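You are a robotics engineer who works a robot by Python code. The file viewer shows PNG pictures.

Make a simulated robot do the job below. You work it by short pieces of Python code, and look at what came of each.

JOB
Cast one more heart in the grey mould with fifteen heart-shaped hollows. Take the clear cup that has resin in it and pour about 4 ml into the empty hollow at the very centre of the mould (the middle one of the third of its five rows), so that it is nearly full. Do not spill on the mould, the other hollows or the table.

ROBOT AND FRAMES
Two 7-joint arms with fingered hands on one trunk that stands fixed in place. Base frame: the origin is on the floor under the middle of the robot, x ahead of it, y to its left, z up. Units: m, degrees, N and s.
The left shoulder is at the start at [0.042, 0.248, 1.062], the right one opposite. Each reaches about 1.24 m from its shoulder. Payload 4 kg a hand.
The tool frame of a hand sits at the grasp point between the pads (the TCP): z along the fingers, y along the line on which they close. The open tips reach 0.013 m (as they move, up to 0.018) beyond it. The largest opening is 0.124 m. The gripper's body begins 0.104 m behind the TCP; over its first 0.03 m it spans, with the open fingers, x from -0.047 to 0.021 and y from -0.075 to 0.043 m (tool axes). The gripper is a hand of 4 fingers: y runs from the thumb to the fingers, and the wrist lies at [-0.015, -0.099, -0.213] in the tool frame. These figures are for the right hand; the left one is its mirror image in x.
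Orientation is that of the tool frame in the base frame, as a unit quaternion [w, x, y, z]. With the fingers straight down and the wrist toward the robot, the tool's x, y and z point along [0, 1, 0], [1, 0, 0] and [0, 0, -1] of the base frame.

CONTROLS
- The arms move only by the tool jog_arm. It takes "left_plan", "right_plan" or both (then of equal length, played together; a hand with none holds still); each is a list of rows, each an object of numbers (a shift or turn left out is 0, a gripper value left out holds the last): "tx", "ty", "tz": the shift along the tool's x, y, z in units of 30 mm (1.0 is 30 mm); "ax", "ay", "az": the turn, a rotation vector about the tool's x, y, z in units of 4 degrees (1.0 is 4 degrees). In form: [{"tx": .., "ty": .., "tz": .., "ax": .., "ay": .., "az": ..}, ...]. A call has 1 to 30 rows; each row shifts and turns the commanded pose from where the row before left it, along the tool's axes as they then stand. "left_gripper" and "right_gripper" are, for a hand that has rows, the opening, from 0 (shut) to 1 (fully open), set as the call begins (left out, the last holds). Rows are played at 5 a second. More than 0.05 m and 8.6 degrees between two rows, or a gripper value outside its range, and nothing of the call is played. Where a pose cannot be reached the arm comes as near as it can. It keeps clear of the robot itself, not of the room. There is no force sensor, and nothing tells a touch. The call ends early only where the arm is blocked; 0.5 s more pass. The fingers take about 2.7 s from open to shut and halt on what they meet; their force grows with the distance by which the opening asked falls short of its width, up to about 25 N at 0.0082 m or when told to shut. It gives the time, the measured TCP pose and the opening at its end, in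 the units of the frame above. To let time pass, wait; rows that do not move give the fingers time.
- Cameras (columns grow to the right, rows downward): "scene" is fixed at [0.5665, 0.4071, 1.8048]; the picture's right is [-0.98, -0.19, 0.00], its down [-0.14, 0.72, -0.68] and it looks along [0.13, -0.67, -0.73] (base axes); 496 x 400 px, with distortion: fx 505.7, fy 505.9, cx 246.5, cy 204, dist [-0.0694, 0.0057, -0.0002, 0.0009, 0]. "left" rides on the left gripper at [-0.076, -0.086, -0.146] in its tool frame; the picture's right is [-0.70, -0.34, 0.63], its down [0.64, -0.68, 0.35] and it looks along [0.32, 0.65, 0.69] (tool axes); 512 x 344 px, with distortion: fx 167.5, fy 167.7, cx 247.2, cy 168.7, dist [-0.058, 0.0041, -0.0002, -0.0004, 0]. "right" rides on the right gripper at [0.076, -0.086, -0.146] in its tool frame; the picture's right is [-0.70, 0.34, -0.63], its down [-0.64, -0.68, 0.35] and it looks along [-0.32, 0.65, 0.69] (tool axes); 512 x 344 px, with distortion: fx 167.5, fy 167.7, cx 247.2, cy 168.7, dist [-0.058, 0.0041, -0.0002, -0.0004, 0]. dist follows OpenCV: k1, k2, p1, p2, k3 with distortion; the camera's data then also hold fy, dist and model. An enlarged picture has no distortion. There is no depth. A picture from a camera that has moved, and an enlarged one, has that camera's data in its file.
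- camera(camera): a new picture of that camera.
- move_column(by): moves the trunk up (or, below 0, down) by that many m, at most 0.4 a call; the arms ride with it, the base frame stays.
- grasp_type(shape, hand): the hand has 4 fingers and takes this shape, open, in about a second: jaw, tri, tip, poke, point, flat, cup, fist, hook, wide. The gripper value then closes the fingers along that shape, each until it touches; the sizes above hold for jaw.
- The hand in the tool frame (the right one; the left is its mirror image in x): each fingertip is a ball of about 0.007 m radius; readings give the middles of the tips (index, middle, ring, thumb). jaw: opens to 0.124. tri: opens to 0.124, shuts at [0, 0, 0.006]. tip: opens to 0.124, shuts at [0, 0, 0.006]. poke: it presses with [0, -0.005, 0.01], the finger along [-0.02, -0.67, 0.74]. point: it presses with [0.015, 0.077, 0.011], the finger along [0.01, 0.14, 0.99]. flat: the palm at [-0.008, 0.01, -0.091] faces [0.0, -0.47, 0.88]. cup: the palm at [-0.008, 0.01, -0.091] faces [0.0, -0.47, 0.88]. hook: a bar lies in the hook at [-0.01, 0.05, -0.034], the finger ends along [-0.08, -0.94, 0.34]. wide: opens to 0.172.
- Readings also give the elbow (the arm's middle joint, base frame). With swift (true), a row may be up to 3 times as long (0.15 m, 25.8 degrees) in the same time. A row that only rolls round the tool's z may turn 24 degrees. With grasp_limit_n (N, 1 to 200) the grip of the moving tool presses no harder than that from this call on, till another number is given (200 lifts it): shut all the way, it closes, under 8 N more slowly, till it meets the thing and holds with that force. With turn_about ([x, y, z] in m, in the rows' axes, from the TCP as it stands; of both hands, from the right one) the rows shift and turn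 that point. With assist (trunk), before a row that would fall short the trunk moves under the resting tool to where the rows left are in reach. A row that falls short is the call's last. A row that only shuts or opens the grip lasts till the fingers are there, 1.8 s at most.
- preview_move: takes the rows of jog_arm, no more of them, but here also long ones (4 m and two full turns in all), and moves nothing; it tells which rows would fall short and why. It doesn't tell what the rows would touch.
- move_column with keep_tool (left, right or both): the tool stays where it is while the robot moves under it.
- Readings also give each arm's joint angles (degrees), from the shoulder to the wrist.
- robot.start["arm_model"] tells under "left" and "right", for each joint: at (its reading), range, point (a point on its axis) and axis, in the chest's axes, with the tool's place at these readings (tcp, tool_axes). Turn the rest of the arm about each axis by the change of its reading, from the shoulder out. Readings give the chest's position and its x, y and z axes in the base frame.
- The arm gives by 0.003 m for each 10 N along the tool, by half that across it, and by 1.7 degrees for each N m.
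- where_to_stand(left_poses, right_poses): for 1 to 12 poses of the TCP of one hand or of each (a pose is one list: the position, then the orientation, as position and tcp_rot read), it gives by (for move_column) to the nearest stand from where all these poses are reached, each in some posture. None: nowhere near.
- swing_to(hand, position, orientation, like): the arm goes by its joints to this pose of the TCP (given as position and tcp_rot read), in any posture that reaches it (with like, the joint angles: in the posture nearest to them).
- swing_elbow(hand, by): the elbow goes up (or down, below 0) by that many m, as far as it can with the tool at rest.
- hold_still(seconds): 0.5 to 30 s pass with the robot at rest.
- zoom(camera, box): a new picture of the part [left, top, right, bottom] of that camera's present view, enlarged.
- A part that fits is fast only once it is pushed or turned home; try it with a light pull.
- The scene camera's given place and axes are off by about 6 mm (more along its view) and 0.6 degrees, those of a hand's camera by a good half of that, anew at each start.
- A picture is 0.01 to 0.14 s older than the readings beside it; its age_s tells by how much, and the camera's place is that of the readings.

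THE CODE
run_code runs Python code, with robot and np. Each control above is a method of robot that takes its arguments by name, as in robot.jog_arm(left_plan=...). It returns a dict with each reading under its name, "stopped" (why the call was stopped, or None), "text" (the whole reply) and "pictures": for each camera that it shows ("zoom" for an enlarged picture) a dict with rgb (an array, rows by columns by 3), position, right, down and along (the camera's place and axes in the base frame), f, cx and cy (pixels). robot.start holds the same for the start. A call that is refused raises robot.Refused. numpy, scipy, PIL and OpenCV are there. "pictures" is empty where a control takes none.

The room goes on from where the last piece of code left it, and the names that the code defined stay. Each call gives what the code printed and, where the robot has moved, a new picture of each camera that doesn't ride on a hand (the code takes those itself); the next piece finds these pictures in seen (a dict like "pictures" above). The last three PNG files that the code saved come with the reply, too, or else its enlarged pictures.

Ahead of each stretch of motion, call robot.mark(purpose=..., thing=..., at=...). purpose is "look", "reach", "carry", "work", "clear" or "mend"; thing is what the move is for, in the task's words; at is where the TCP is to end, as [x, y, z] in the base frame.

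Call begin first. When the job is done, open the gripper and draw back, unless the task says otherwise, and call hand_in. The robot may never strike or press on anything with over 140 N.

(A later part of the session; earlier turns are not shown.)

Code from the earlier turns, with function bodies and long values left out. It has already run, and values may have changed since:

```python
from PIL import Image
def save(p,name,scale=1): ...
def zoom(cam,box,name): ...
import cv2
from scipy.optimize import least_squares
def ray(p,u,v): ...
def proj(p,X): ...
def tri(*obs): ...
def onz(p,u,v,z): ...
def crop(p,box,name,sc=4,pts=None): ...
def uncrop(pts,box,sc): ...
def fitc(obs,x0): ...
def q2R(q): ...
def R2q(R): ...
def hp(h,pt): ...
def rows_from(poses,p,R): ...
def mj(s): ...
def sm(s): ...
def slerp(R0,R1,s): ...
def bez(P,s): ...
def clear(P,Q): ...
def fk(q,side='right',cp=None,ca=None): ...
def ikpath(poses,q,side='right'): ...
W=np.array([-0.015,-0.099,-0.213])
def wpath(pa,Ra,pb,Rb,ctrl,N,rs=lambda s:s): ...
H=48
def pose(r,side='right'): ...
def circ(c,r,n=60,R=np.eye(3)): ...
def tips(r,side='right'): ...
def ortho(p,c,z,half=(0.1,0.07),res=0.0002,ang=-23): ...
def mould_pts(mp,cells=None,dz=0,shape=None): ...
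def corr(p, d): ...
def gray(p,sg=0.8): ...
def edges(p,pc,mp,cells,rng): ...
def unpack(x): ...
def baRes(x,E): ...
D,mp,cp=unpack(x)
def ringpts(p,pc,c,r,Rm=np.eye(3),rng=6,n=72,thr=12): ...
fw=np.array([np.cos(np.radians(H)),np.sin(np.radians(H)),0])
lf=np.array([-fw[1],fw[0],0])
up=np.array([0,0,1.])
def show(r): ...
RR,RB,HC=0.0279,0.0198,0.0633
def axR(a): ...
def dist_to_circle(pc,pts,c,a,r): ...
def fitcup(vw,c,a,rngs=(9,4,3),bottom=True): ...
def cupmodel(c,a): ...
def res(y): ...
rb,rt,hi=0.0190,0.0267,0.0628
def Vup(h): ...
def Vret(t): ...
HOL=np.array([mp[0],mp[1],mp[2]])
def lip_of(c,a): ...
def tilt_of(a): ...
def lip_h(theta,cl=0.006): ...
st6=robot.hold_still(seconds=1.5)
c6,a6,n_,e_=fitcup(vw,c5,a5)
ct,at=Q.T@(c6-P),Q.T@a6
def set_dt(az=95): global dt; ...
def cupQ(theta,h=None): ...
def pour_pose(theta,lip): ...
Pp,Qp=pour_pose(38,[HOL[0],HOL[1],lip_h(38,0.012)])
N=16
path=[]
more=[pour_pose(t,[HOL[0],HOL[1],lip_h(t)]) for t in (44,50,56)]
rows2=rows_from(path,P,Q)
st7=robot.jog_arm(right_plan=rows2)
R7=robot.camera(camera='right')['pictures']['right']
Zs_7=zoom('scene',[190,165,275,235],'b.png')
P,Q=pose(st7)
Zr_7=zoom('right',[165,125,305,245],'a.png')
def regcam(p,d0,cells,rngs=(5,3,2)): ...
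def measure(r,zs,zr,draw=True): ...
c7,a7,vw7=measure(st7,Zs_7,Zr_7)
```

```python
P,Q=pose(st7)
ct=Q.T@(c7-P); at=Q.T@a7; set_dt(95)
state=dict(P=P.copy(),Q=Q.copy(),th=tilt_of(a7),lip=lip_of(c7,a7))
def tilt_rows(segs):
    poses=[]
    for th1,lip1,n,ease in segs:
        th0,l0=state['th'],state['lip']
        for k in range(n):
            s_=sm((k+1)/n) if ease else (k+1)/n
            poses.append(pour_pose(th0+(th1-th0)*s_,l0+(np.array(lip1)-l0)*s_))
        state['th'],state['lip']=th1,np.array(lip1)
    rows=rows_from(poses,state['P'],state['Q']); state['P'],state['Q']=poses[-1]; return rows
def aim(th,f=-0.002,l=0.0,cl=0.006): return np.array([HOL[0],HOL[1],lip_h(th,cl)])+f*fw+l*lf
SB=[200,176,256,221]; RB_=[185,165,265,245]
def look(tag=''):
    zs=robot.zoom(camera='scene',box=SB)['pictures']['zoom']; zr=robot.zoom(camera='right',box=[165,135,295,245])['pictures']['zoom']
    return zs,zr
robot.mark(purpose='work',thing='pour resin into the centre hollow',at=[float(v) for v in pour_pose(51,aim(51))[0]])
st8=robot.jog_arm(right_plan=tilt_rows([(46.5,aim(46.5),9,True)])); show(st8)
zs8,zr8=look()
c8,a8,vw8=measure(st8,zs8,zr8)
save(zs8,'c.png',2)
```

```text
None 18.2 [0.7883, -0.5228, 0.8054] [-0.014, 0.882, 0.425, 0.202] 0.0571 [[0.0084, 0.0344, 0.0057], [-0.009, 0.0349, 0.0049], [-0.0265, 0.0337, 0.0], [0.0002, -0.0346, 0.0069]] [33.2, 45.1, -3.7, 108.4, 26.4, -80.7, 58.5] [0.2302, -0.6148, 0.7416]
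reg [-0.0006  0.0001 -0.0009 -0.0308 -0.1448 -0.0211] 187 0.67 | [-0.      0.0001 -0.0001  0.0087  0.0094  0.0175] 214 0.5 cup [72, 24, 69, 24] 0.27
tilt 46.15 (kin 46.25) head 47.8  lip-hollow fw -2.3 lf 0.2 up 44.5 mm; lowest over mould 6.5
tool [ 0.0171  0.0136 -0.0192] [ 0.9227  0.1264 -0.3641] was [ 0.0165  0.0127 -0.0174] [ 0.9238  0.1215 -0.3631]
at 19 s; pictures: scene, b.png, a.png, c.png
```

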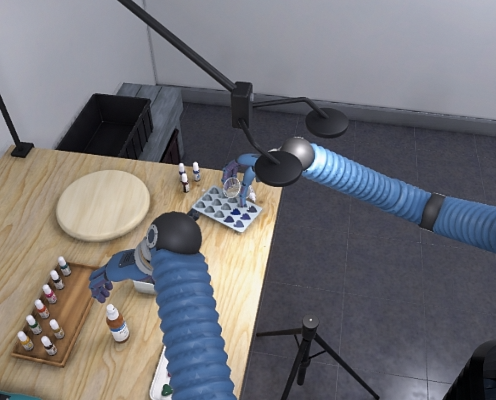

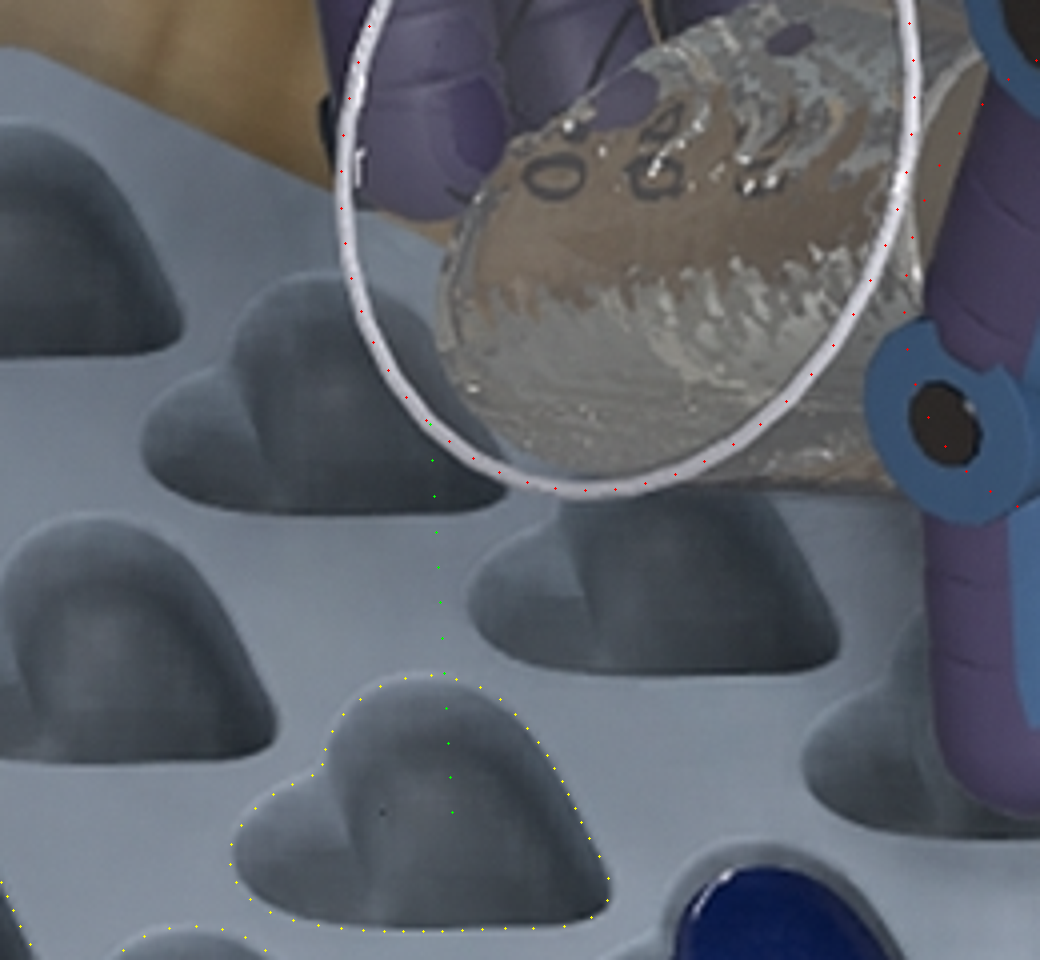

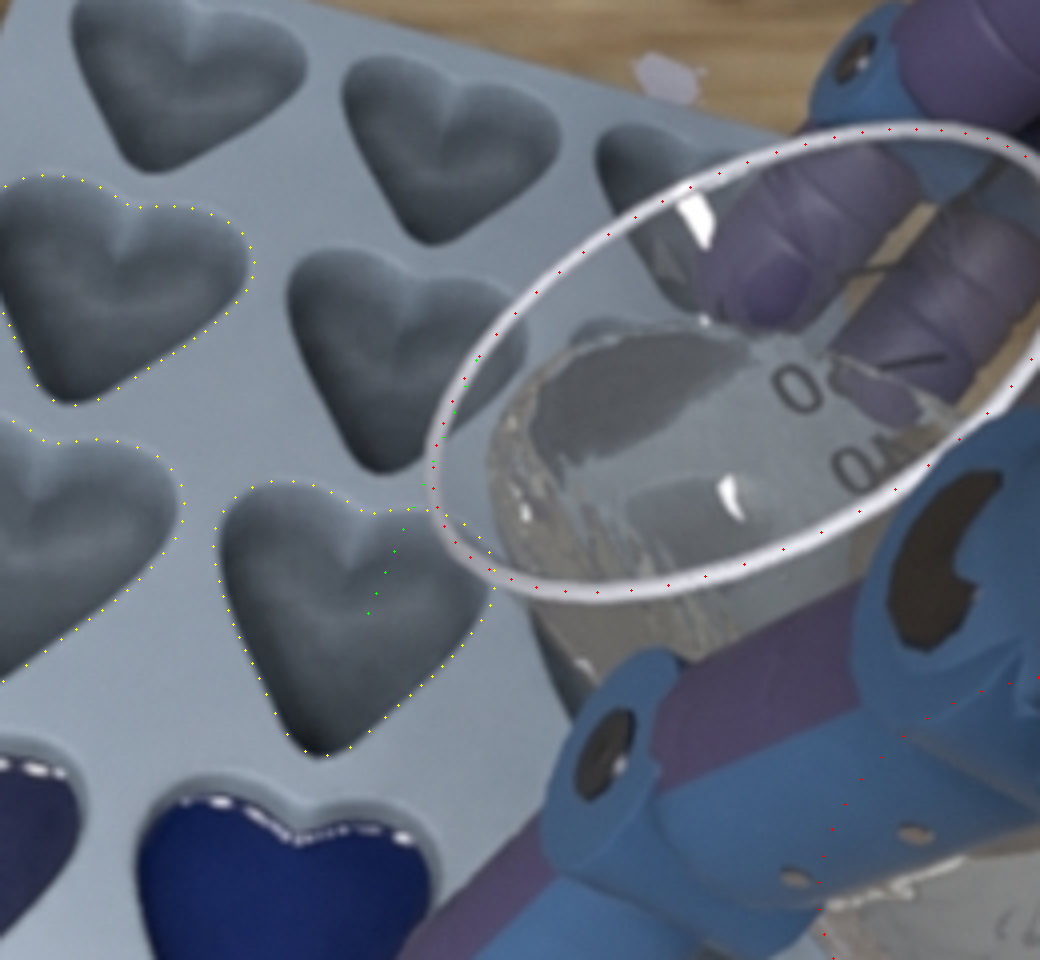

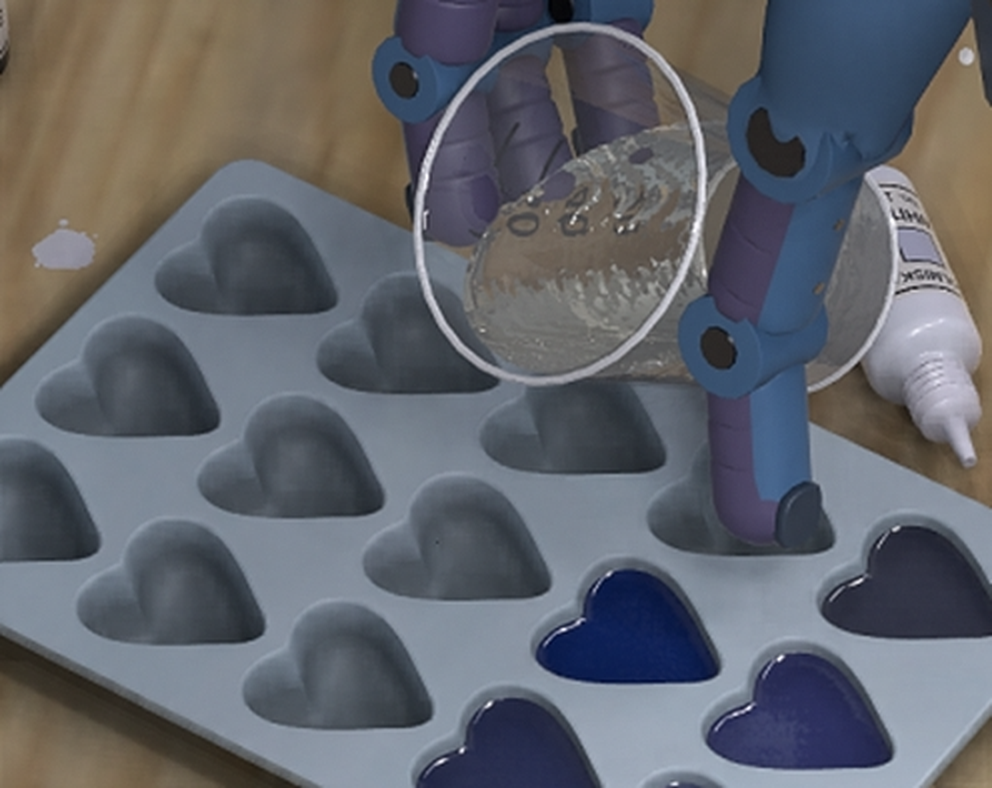

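```python
zs8,zr8=look()
c8,a8,vw8=measure(st8,zs8,zr8,draw=False)
def liq_outline(c,a,dz,n=120):
    L=lip_of(c,a); z=L[2]+dz; B=axR(a); out=[]
    for t in np.linspace(0,2*np.pi,n,endpoint=False):
        e=B@np.array([np.cos(t),np.sin(t),0]); T=c+rt*e; Bt=c-hi*a+rb*e
        s_=(z-T[2])/(Bt[2]-T[2])
        if 0<=s_<=1: out.append(T+s_*(Bt-T))
    return np.array(out)
for (p,pc),nm in zip(vw8,['b.png','a.png']):
    u,v=proj(pc,lip_of(c8,a8))[0]; box=(int(max(0,u-40)),int(max(0,v-110)),int(u+140),int(v+70))
    crop(p,box,nm,6,[(proj(pc,liq_outline(c8,a8,dz)),col) for dz,col in [(-0.001,(255,0,0)),(-0.003,(0,255,0)),(-0.005,(0,0,255))]])
```

```text
reg [-0.0006  0.0001 -0.0009 -0.0285 -0.1444 -0.0197] 186 0.68 | [-0.      0.0001 -0.0001  0.0092  0.0094  0.0186] 215 0.5 cup [72, 28, 69, 25] 0.33
tilt 45.00 (kin 46.25) head 46.2  lip-hollow fw -1.9 lf -1.5 up 45.0 mm; lowest over mould 5.9
tool [ 0.0172  0.0147 -0.0192] [ 0.913   0.1483 -0.3801] was [ 0.0165  0.0127 -0.0174] [ 0.9238  0.1215 -0.3631]
at 21 s; pictures: b.png, a.png
```

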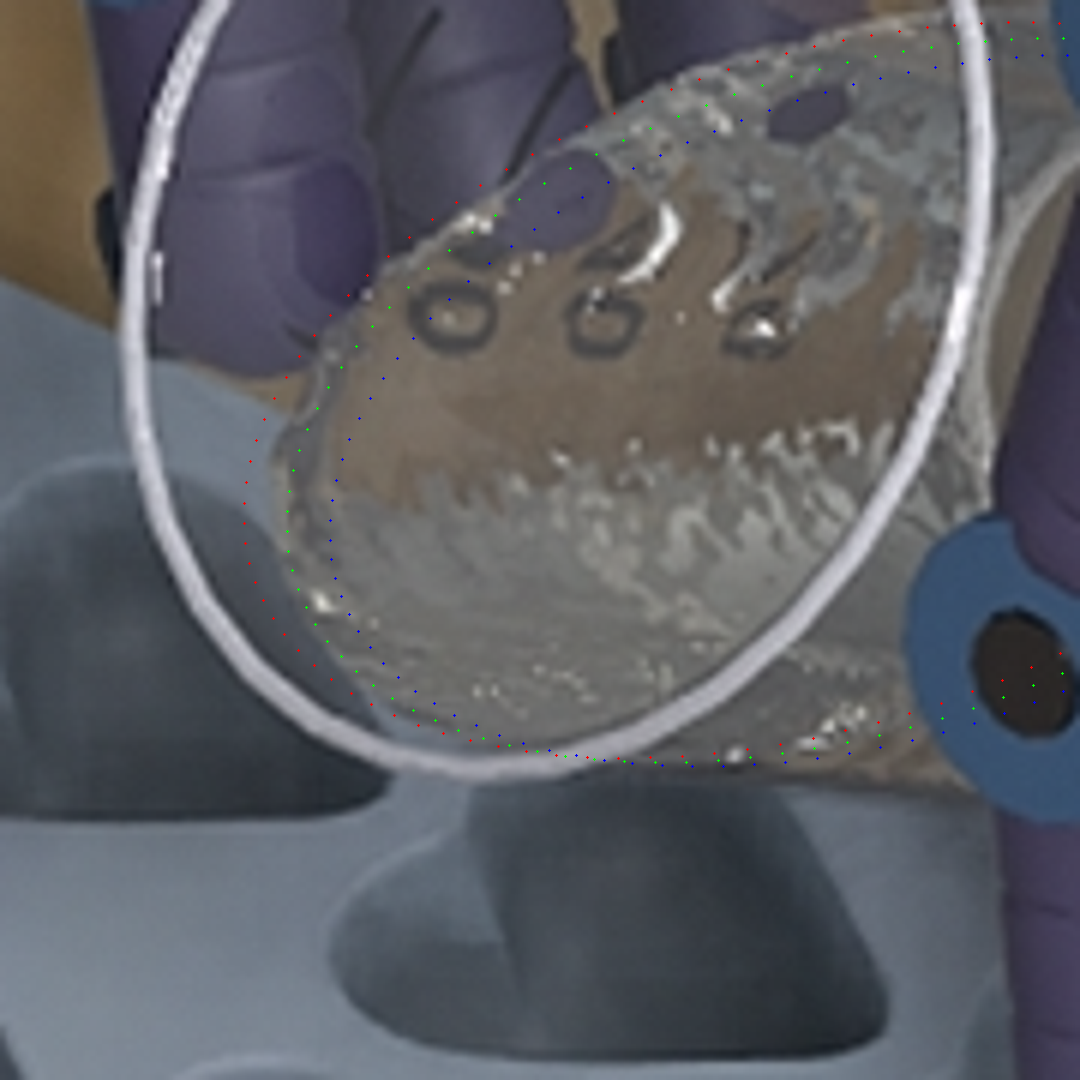

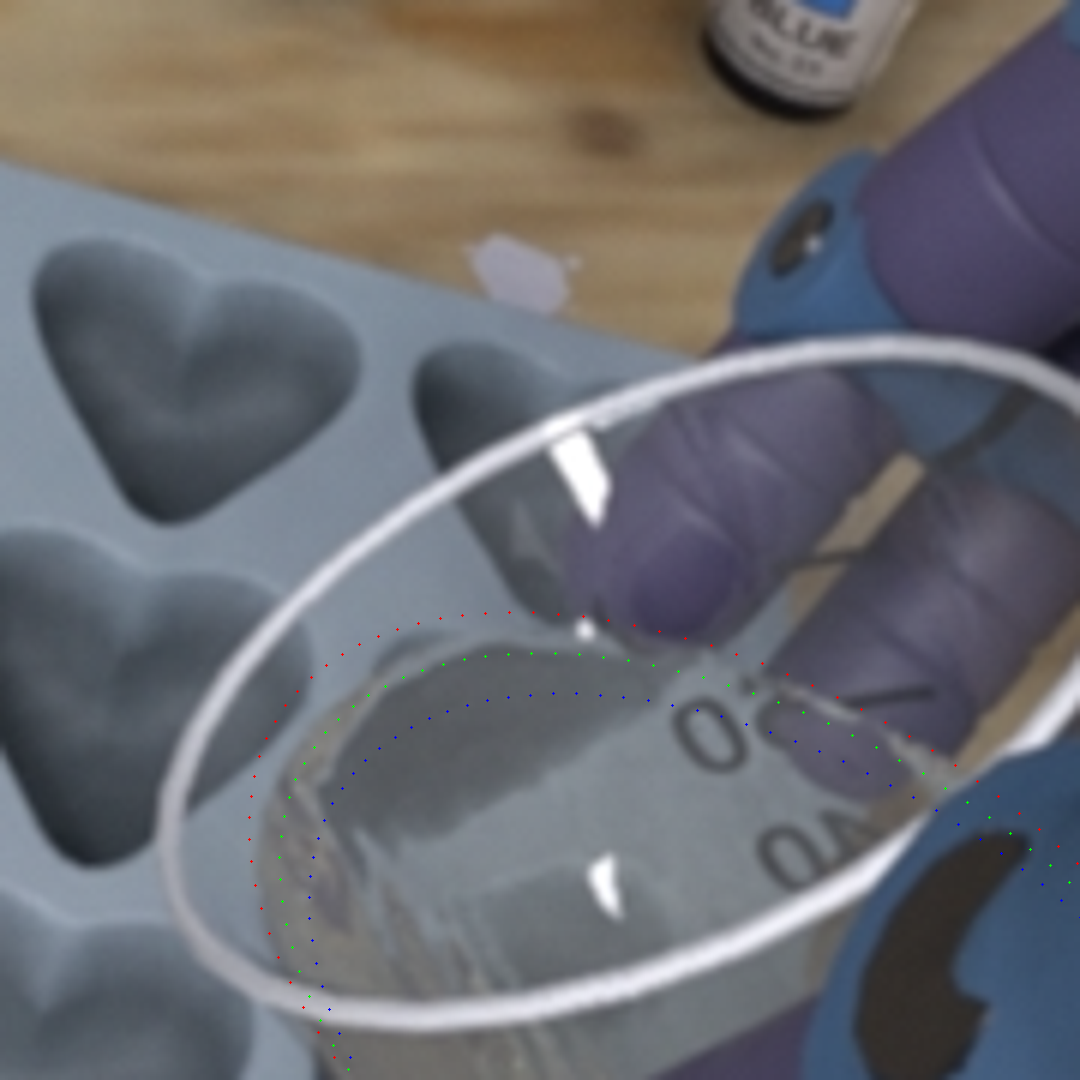

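```python
old=np.array(Image.open('c.png').resize((496,394),Image.LANCZOS)).astype(np.float32); new=np.asarray(zs8['rgb']).astype(np.float32)
for nm,b in [('rimL',(200,60,230,170)),('rimB',(235,170,320,200)),('rimT',(250,5,340,50)),('bot',(410,120,455,200)),('mould',(180,230,280,305))]:
    A=old[b[1]:b[3],b[0]:b[2]].mean(2);B_=new[b[1]:b[3],b[0]:b[2]].mean(2)
    wm=np.eye(2,3,dtype=np.float32); 
    try: cc,wm=cv2.findTransformECC(A,B_,wm,cv2.MOTION_TRANSLATION); print(nm,wm[:,2],round(cc,3))
    except Exception as e: print(nm,'fail')
def dist_to_circle(pc,pts,c,a,r):
    d=np.stack([(pts[:,0]-pc['cx'])/pc['f'],(pts[:,1]-pc['cy'])/pc['f'],np.ones(len(pts))],1)@np.stack([pc['right'],pc['down'],pc['along']])
    B=axR(a); o=pc['position']; X=o+d*(((c-o)@a)/(d@a))[:,None]-c
    t=np.arctan2(X@B[:,1],X@B[:,0])
    f=lambda t:proj(pc,c+r*(np.cos(t)[:,None]*B[:,0]+np.sin(t)[:,None]*B[:,1]))
    uv=f(t); tg=f(t+1e-3)-f(t-1e-3); n=np.stack([tg[:,1],-tg[:,0]],1); n/=np.linalg.norm(n,axis=1)[:,None]
    return ((pts-uv)*n).sum(1)
def fitcup(vw,c,a,rngs=(9,4,3),bottom=True):
    c=np.array(c,float);a=np.array(a,float)
    for rg in rngs:
        B=axR(a); obs=[]
        for p,pc in vw:
            obs.append((pc,ringpts(p,pc,c,RR,B,rng=rg,n=120),0))
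            if bottom and rg<6: obs.append((pc,ringpts(p,pc,c-a*HC,RB,B,rng=rg,thr=20),1))
        obs=[o for o in obs if len(o[1])>3]; c0=c.copy()
        def un(y):
            aa=B@np.array([y[3]*.02,y[4]*.02,1]); return c0+y[:3]*.001,aa/np.linalg.norm(aa)
        def res(y):
            cc,aa=un(y-1)
            return np.concatenate([dist_to_circle(pc,pts,cc-aa*HC*w,aa,RB if w else RR)*(0.5 if w else 1) for pc,pts,w in obs])
        o=least_squares(res,np.ones(5),loss='linear' if rg>6 else 'cauchy',f_scale=0.8,diff_step=1e-4); c,a=un(o.x-1)
    return c,a,[len(o_[1]) for o_ in obs],np.median(abs(o.fun))
measure(st7,Zs_7,Zr_7,draw=False)
c8,a8,vw8=measure(st8,zs8,zr8,draw=False)
```

```text
rimL [-1.7064 -0.2795] 0.986
rimB [-3.3443 -2.2459] 0.897
rimT [-0.674  -1.2055] 0.981
bot [-1.3691  0.6959] 0.955
mould [-0.0049 -0.0316] 1.0
reg [-0.0005 -0.0005 -0.0007  0.0523 -0.1029  0.04  ] 192 0.49 | [-0.      0.0001 -0.0001  0.001   0.0106 -0.0201] 240 0.48 cup [120, 26, 119, 23] 0.29
tilt 38.08 (kin 38.06) head 47.6  lip-hollow fw 1.4 lf 0.9 up 58.9 mm; lowest over mould 14.1
tool [ 0.0165  0.0127 -0.0174] [ 0.9238  0.1226 -0.3627] was [ 0.0165  0.0127 -0.0174] [ 0.9238  0.1215 -0.3631]
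reg [-0.0006  0.0001 -0.0009 -0.0285 -0.1444 -0.0197] 186 0.68 | [-0.      0.0001 -0.0001  0.0092  0.0094  0.0186] 215 0.5 cup [120, 26, 114, 25] 0.26
tilt 44.95 (kin 46.25) head 45.8  lip-hollow fw -1.8 lf -1.5 up 45.1 mm; lowest over mould 6.0
tool [ 0.0172  0.0145 -0.0193] [ 0.912   0.1532 -0.3804] was [ 0.0165  0.0127 -0.0174] [ 0.9238  0.1215 -0.3631]
at 21 s; pictures: none, as the robot has not moved
```

```python
def rd(): 
    return None
hist=[]
for i in range(2):
    ra=robot.zoom(camera='scene',box=SB); rb_=robot.zoom(camera='right',box=[165,135,295,245])
    hist.append((ra,rb_)); print(ra['text'][:200])
for ra,rb_ in hist:
    c9,a9,vw9=measure(st8,ra['pictures']['zoom'],rb_['pictures']['zoom'],draw=False)
save(hist[-1][0]['pictures']['zoom'],'c.png',2); save(hist[-1][1]['pictures']['zoom'],'a.png',2)
```

```text
8.77 times; it has an f, cx and cy of its own
8.77 times; it has an f, cx and cy of its own
reg [-0.0006  0.0001 -0.0009 -0.0324 -0.147  -0.0192] 185 0.66 | [-0.      0.0001 -0.0001  0.009   0.0094  0.018 ] 215 0.49 cup [120, 16, 111, 23] 0.3
tilt 44.60 (kin 46.25) head 46.4  lip-hollow fw -2.0 lf -0.9 up 45.3 mm; lowest over mould 5.9
tool [ 0.017   0.0142 -0.0195] [ 0.9105  0.1461 -0.3868] was [ 0.0165  0.0127 -0.0174] [ 0.9238  0.1215 -0.3631]
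reg [-0.0006  0.0001 -0.0009 -0.0307 -0.1436 -0.0169] 185 0.67 | [-0.      0.0001 -0.0001  0.0089  0.0095  0.0199] 215 0.49 cup [120, 15, 111, 22] 0.3
tilt 44.60 (kin 46.25) head 46.4  lip-hollow fw -2.1 lf -0.9 up 45.3 mm; lowest over mould 5.9
tool [ 0.017   0.0142 -0.0195] [ 0.9105  0.1463 -0.3868] was [ 0.0165  0.0127 -0.0174] [ 0.9238  0.1215 -0.3631]
at 24 s; pictures: c.png, a.png
```

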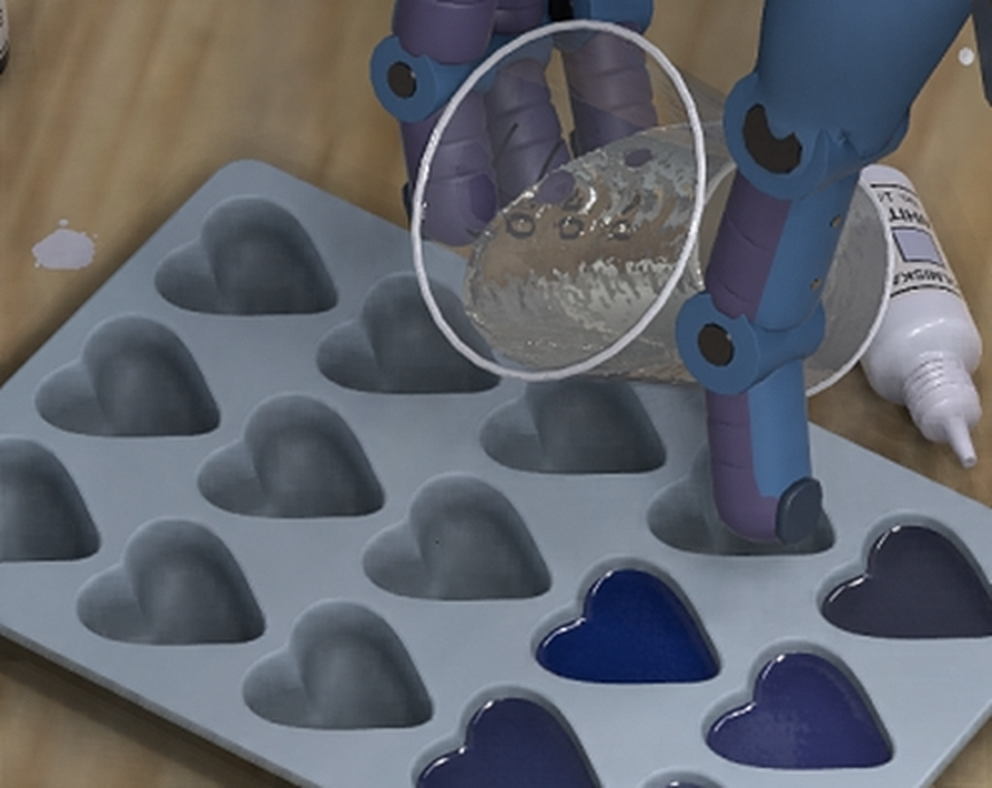

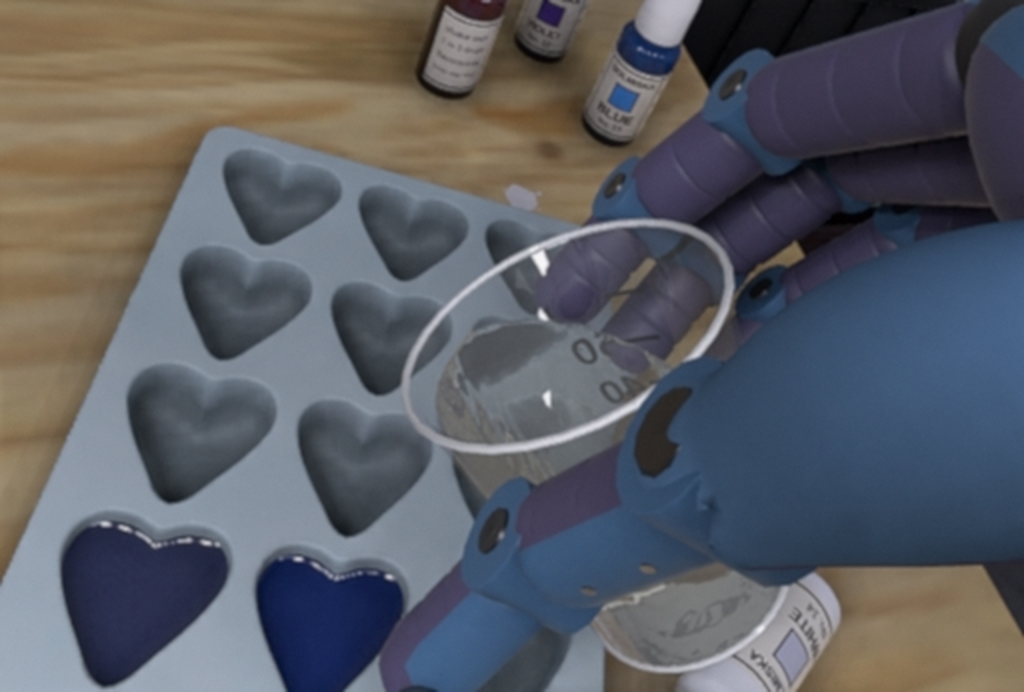

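```python
def brief(r,zs,zr):
    P,Q=pose(r)
    dr,_,_=regcam(zr,D['Rm'],[(0,1),(1,1),(2,1)],rngs=(4,2)); ds=D['S']
    vw=[(zs,corr(zs,ds)),(zr,corr(zr,dr))]
    c,a,n_,e_=fitcup(vw,P+Q@ct,Q@at); L=lip_of(c,a); dd=L-HOL
    print('t %.1f tilt %.2f head %.1f lip fw %.1f lf %.1f up %.1f low %.1f'%(r['time_s'],tilt_of(a),np.degrees(np.arctan2(a[1],a[0])),dd@fw*1e3,dd@lf*1e3,dd[2]*1e3,(cupmodel(c,a)[:,2].min()-HOL[2])*1e3),Q.T@(c-P),Q.T@a,r['right_gripper_width'],round(e_,2))
    return c,a,vw
ct,at=pose(st8)[1].T@(c9-pose(st8)[0]),pose(st8)[1].T@a9
hs=[]
for i in range(2):
    r=robot.hold_still(seconds=0.7); hs.append((r,*look())); show(r)
for h_ in hs: c9,a9,vw9=brief(*h_)
save(hs[-1][1],'c.png',2)
```

```text
None 25.9 [0.7884, -0.5227, 0.8055] [-0.014, 0.882, 0.425, 0.202] 0.0552 [[0.0084, 0.0344, 0.0057], [-0.009, 0.0349, 0.0049], [-0.0265, 0.0337, 0.0], [0.0002, -0.0346, 0.0069]] [33.2, 45.1, -3.7, 108.4, 26.4, -80.7, 58.5] [0.2302, -0.6148, 0.7416]
None 26.6 [0.7884, -0.5227, 0.8055] [-0.014, 0.882, 0.425, 0.202] 0.0552 [[0.0084, 0.0344, 0.0057], [-0.009, 0.0349, 0.0049], [-0.0265, 0.0337, 0.0], [0.0007, -0.035, 0.007]] [33.2, 45.1, -3.7, 108.4, 26.4, -80.7, 58.5] [0.2302, -0.6148, 0.7416]
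t 25.9 tilt 44.75 head 47.0 lip fw -2.3 lf -1.5 up 44.4 low 5.1 [ 0.0162  0.0149 -0.0186] [ 0.9124  0.1383 -0.3853] 0.0552 0.39
t 26.6 tilt 44.75 head 46.4 lip fw -2.1 lf -1.9 up 44.4 low 5.2 [ 0.0164  0.015  -0.0186] [ 0.9116  0.1456 -0.3845] 0.0552 0.33
at 27 s; pictures: scene, c.png
```

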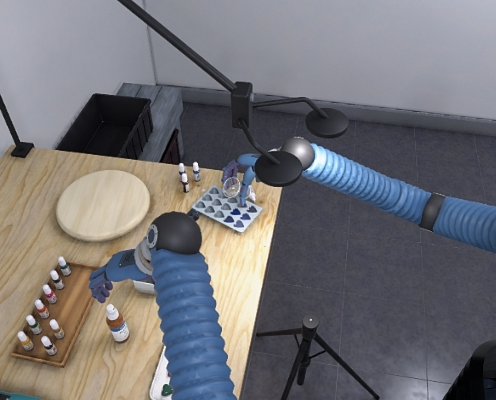

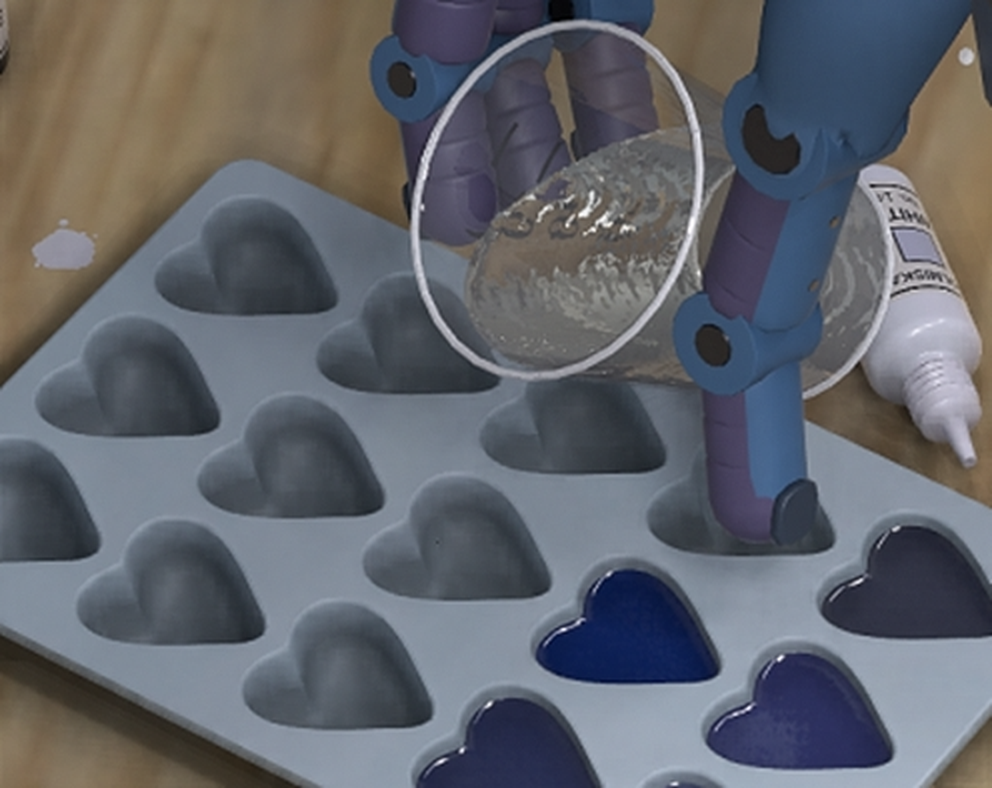

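```python
def resync(r,c,a):
    global ct,at,dt,H
    P,Q=pose(r); ct,at=Q.T@(c-P),Q.T@a; L=lip_of(c,a); dt=Q.T@(L-c)/RR; H=np.degrees(np.arctan2(a[1],a[0]))
    state.update(P=P.copy(),Q=Q.copy(),th=tilt_of(a),lip=L)
resync(hs[-1][0],c9,a9)
def level_view(p,pc,name,dzs=(0,),sc=6,half=62):
    u,v=proj(pc,HOL)[0]; box=(int(u-half),int(v-half*1.5),int(u+half),int(v+half*0.7))
    return crop(p,box,name,sc,[(proj(pc,mould_pts(mp,[(0,0)],dz=dz)),(255,255,0)) for dz in dzs])
st10=robot.jog_arm(right_plan=tilt_rows([(49.7,aim(49.7,f=-0.0015,cl=0.0065),7,True)])); show(st10)
zs10,zr10=look()
c10,a10,vw10=brief(st10,zs10,zr10)
save(zs10,'c.png',2); save(zr10,'a.png',2)
```

```text
None 28.3 [0.7858, -0.5219, 0.8067] [-0.001, 0.889, 0.43, 0.16] 0.0552 [[0.0084, 0.0344, 0.0057], [-0.009, 0.0349, 0.0049], [-0.0265, 0.0337, 0.0], [0.0007, -0.035, 0.007]] [35.7, 45.7, -6.8, 108.0, 25.1, -84.8, 57.1] [0.2403, -0.6148, 0.7517]
t 28.3 tilt 49.93 head 46.2 lip fw -1.8 lf 0.7 up 41.5 low 7.0 [ 0.0171  0.0145 -0.017 ] [ 0.9121  0.1444 -0.3837] 0.0552 0.45
at 28 s; pictures: scene, c.png, a.png
```

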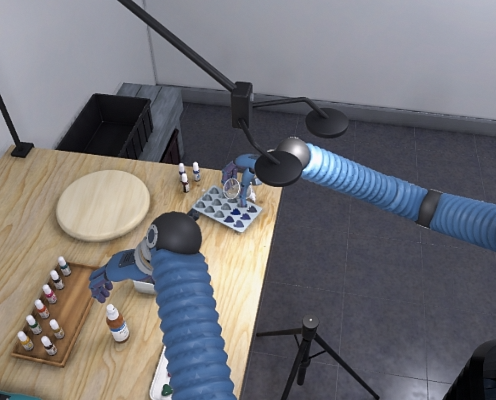

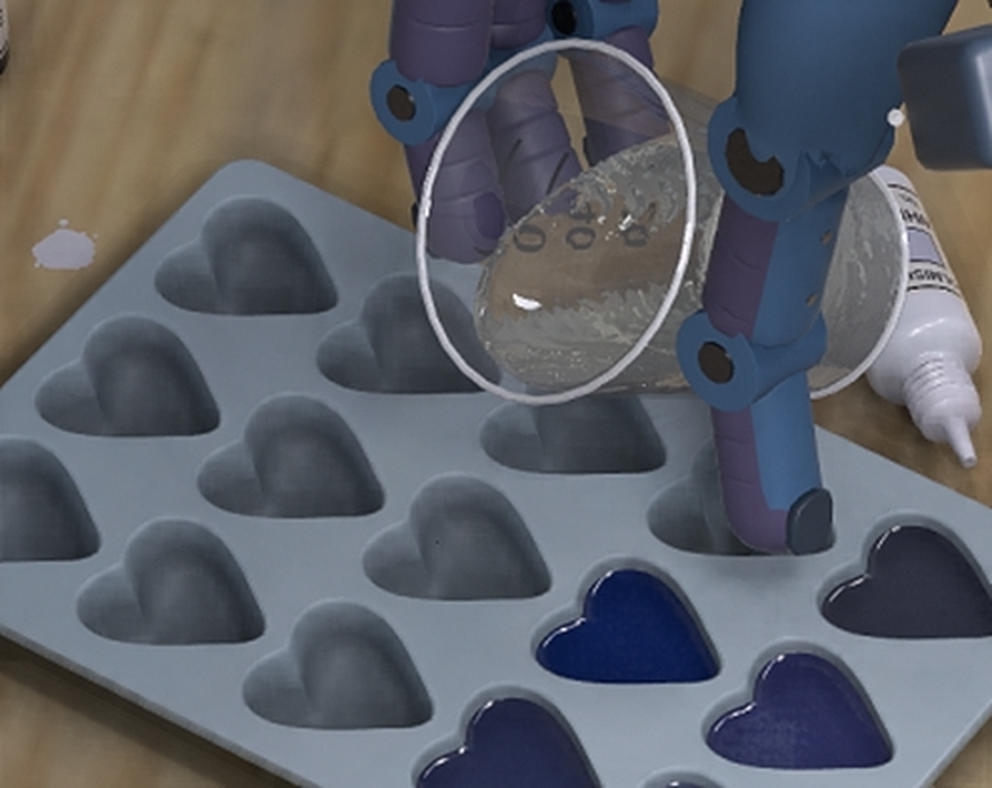

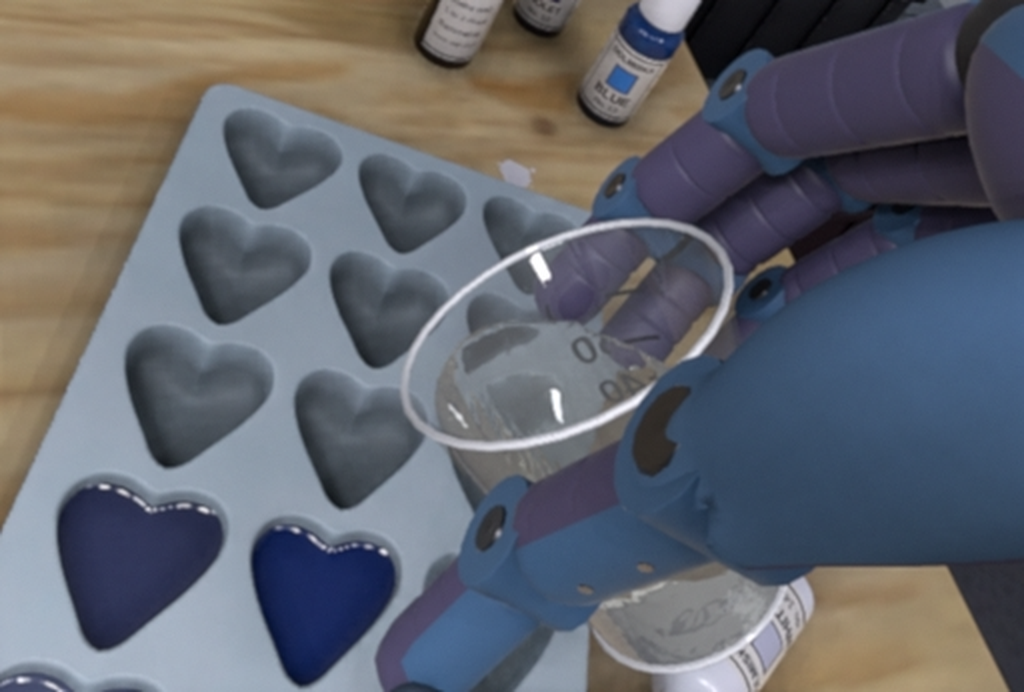

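```python
zs11,zr11=look()
c11,a11,vw11=brief(st10,zs11,zr11)
save(zs11,'c.png',2)
ims=[]
for z_ in (Zr_7,hs[-1][2],zr10,zr11):
    pc=corr(z_,D['Rm'])
    # resample to a common tool-fixed view
    K=np.array([[z_['f'],0,z_['cx']],[0,z_['f'],z_['cy']],[0,0,1]]); K2=np.array([[1500,0,470],[0,1500,130],[0,0,1.]])
    ims.append(cv2.warpPerspective(np.asarray(z_['rgb']).astype(np.uint8),K2@np.linalg.inv(K),(620,480),flags=cv2.INTER_CUBIC))
Image.fromarray(np.vstack([np.hstack(ims[:2]),np.hstack(ims[2:])])).save('a.png')
```

```text
t 28.3 tilt 49.92 head 46.1 lip fw -1.8 lf 0.8 up 41.6 low 7.0 [ 0.0171  0.0145 -0.017 ] [ 0.9119  0.1456 -0.3837] 0.0552 0.48
at 28 s; pictures: c.png, a.png
```

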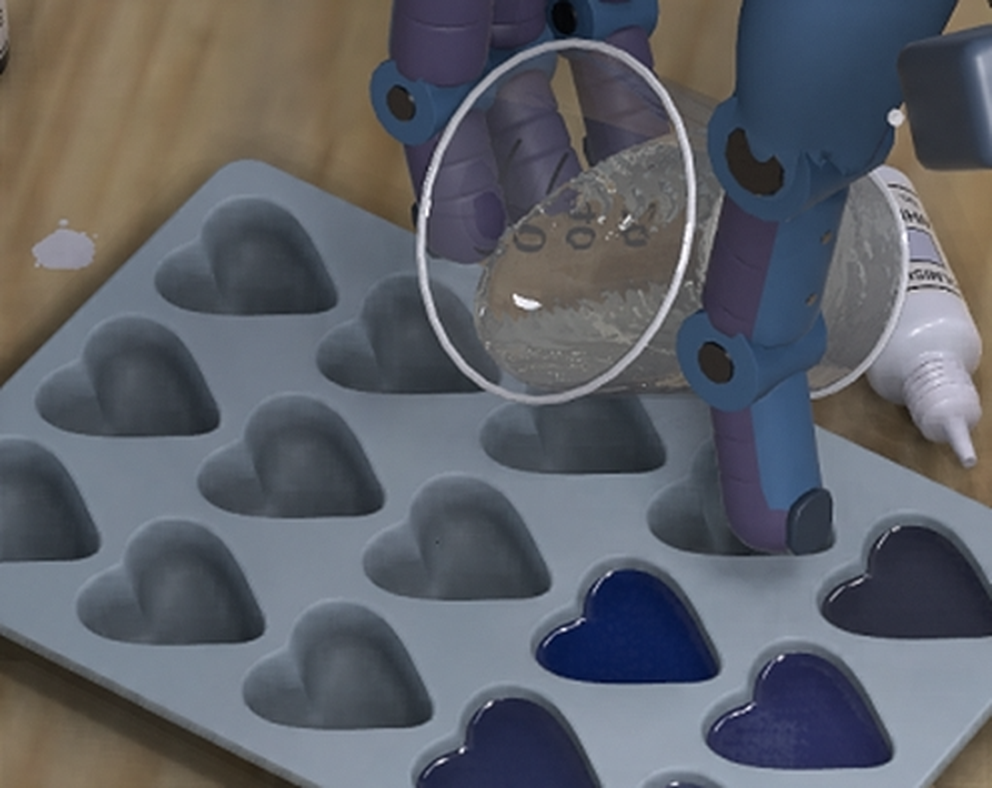

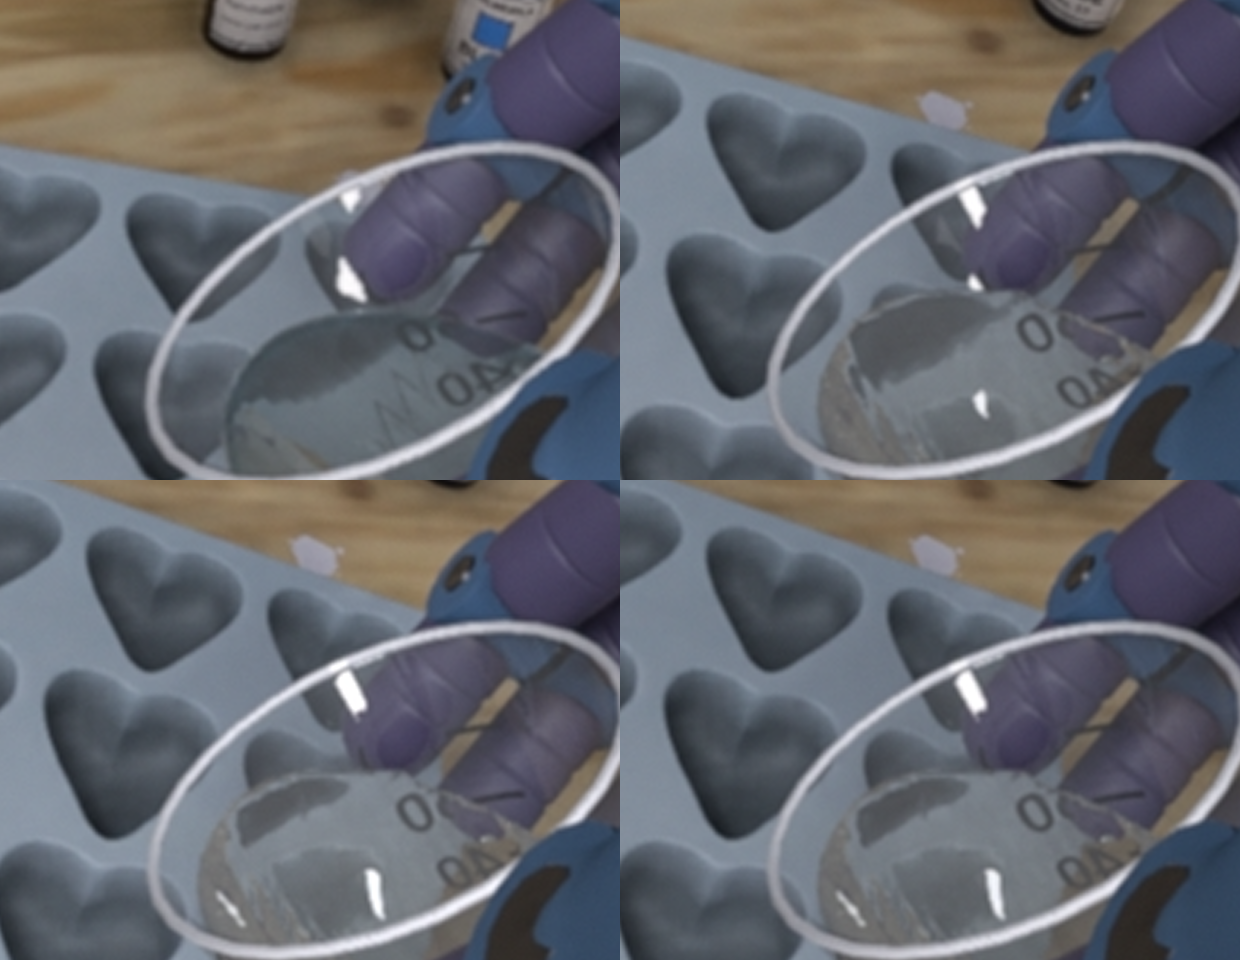

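```python
def toolview(z_):
    K=np.array([[z_['f'],0,z_['cx']],[0,z_['f'],z_['cy']],[0,0,1]]); K2=np.array([[1500,0,470],[0,1500,40],[0,0,1.]])
    return cv2.warpPerspective(np.asarray(z_['rgb']).astype(np.uint8),K2@np.linalg.inv(K),(620,560),flags=cv2.INTER_CUBIC)
st12=robot.hold_still(seconds=1.0)
zs12,zr12=look()
c12,a12,vw12=brief(st12,zs12,zr12)
save(zs12,'c.png',2)
Image.fromarray(np.hstack([toolview(zr11),toolview(zr12)])).save('a.png')
p,pc=vw12[0]; u,v=proj(pc,lip_of(c12,a12))[0]; box=(int(max(0,u-40)),int(max(0,v-130)),int(u+210),int(v+50))
crop(p,box,'b.png',4,[(proj(pc,liq_outline(c12,a12,dz)),col) for dz,col in [(0.001,(255,0,0)),(-0.001,(0,255,0)),(-0.003,(0,0,255))]]);
```

```text
t 29.3 tilt 49.91 head 46.2 lip fw -1.9 lf 0.2 up 41.2 low 6.7 [ 0.0169  0.0148 -0.0167] [ 0.912   0.1441 -0.384 ] 0.0552 0.35
at 29 s; pictures: scene, c.png, a.png, b.png
```

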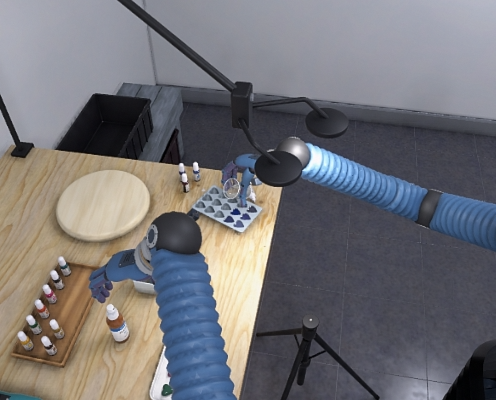

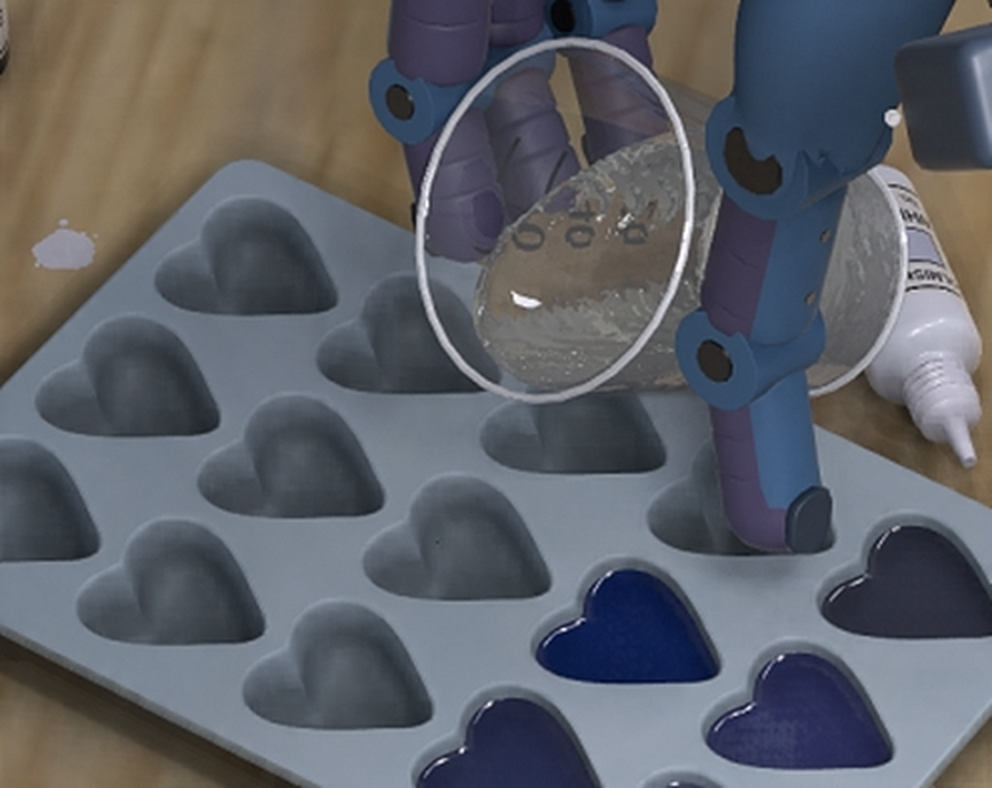

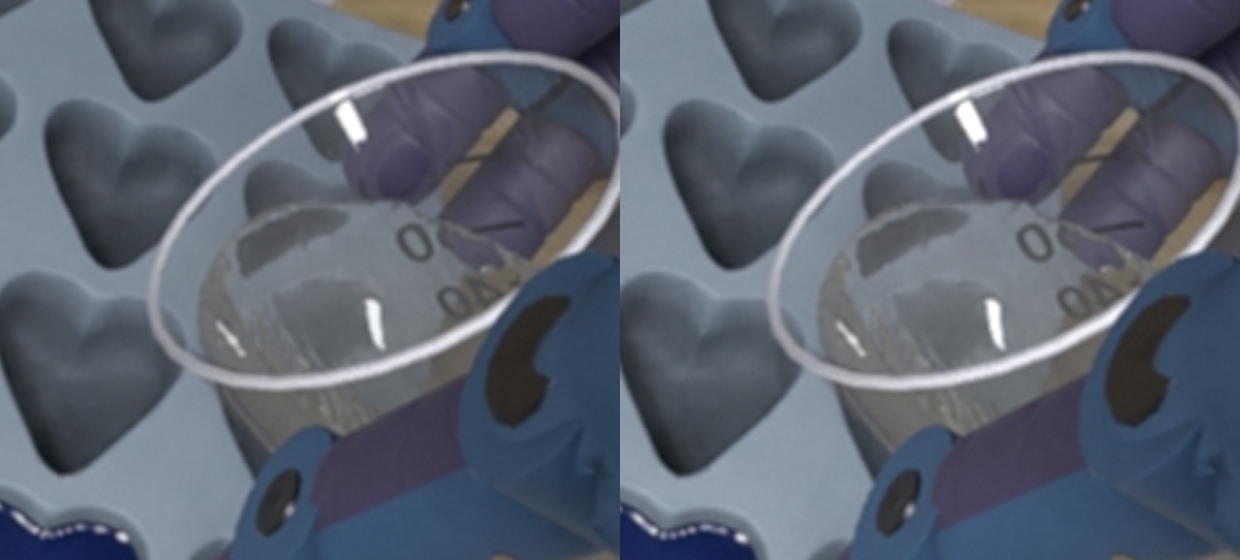

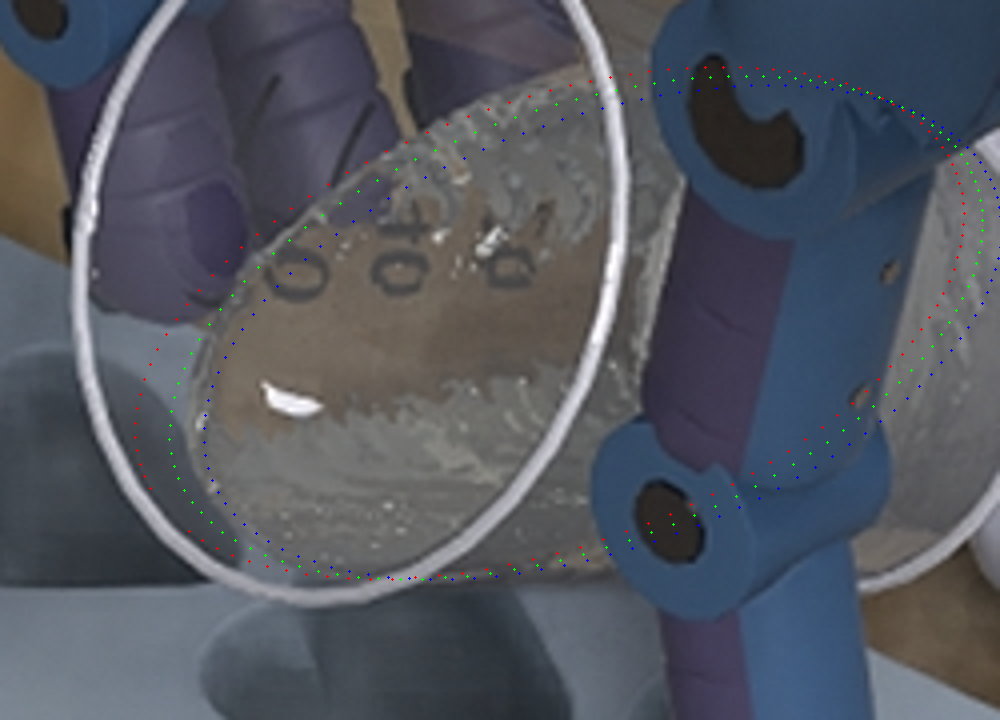

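```python
import time
resync(st12,c12,a12)
st13=robot.jog_arm(right_plan=tilt_rows([(52.4,aim(52.4,f=-0.001,cl=0.006),5,True)]))
t0=time.time(); zs13,zr13=look(); print('wall',time.time()-t0)
c13,a13,vw13=brief(st13,zs13,zr13)
save(zs13,'c.png',2)
Image.fromarray(np.hstack([toolview(zr12),toolview(zr13)])).save('a.png')
```

```text
wall 4.9004740715026855
t 30.5 tilt 52.28 head 46.8 lip fw -1.2 lf 1.1 up 39.3 low 7.0 [ 0.018   0.0127 -0.0187] [ 0.9123  0.1379 -0.3857] 0.0557 0.49
at 31 s; pictures: scene, c.png, a.png
```

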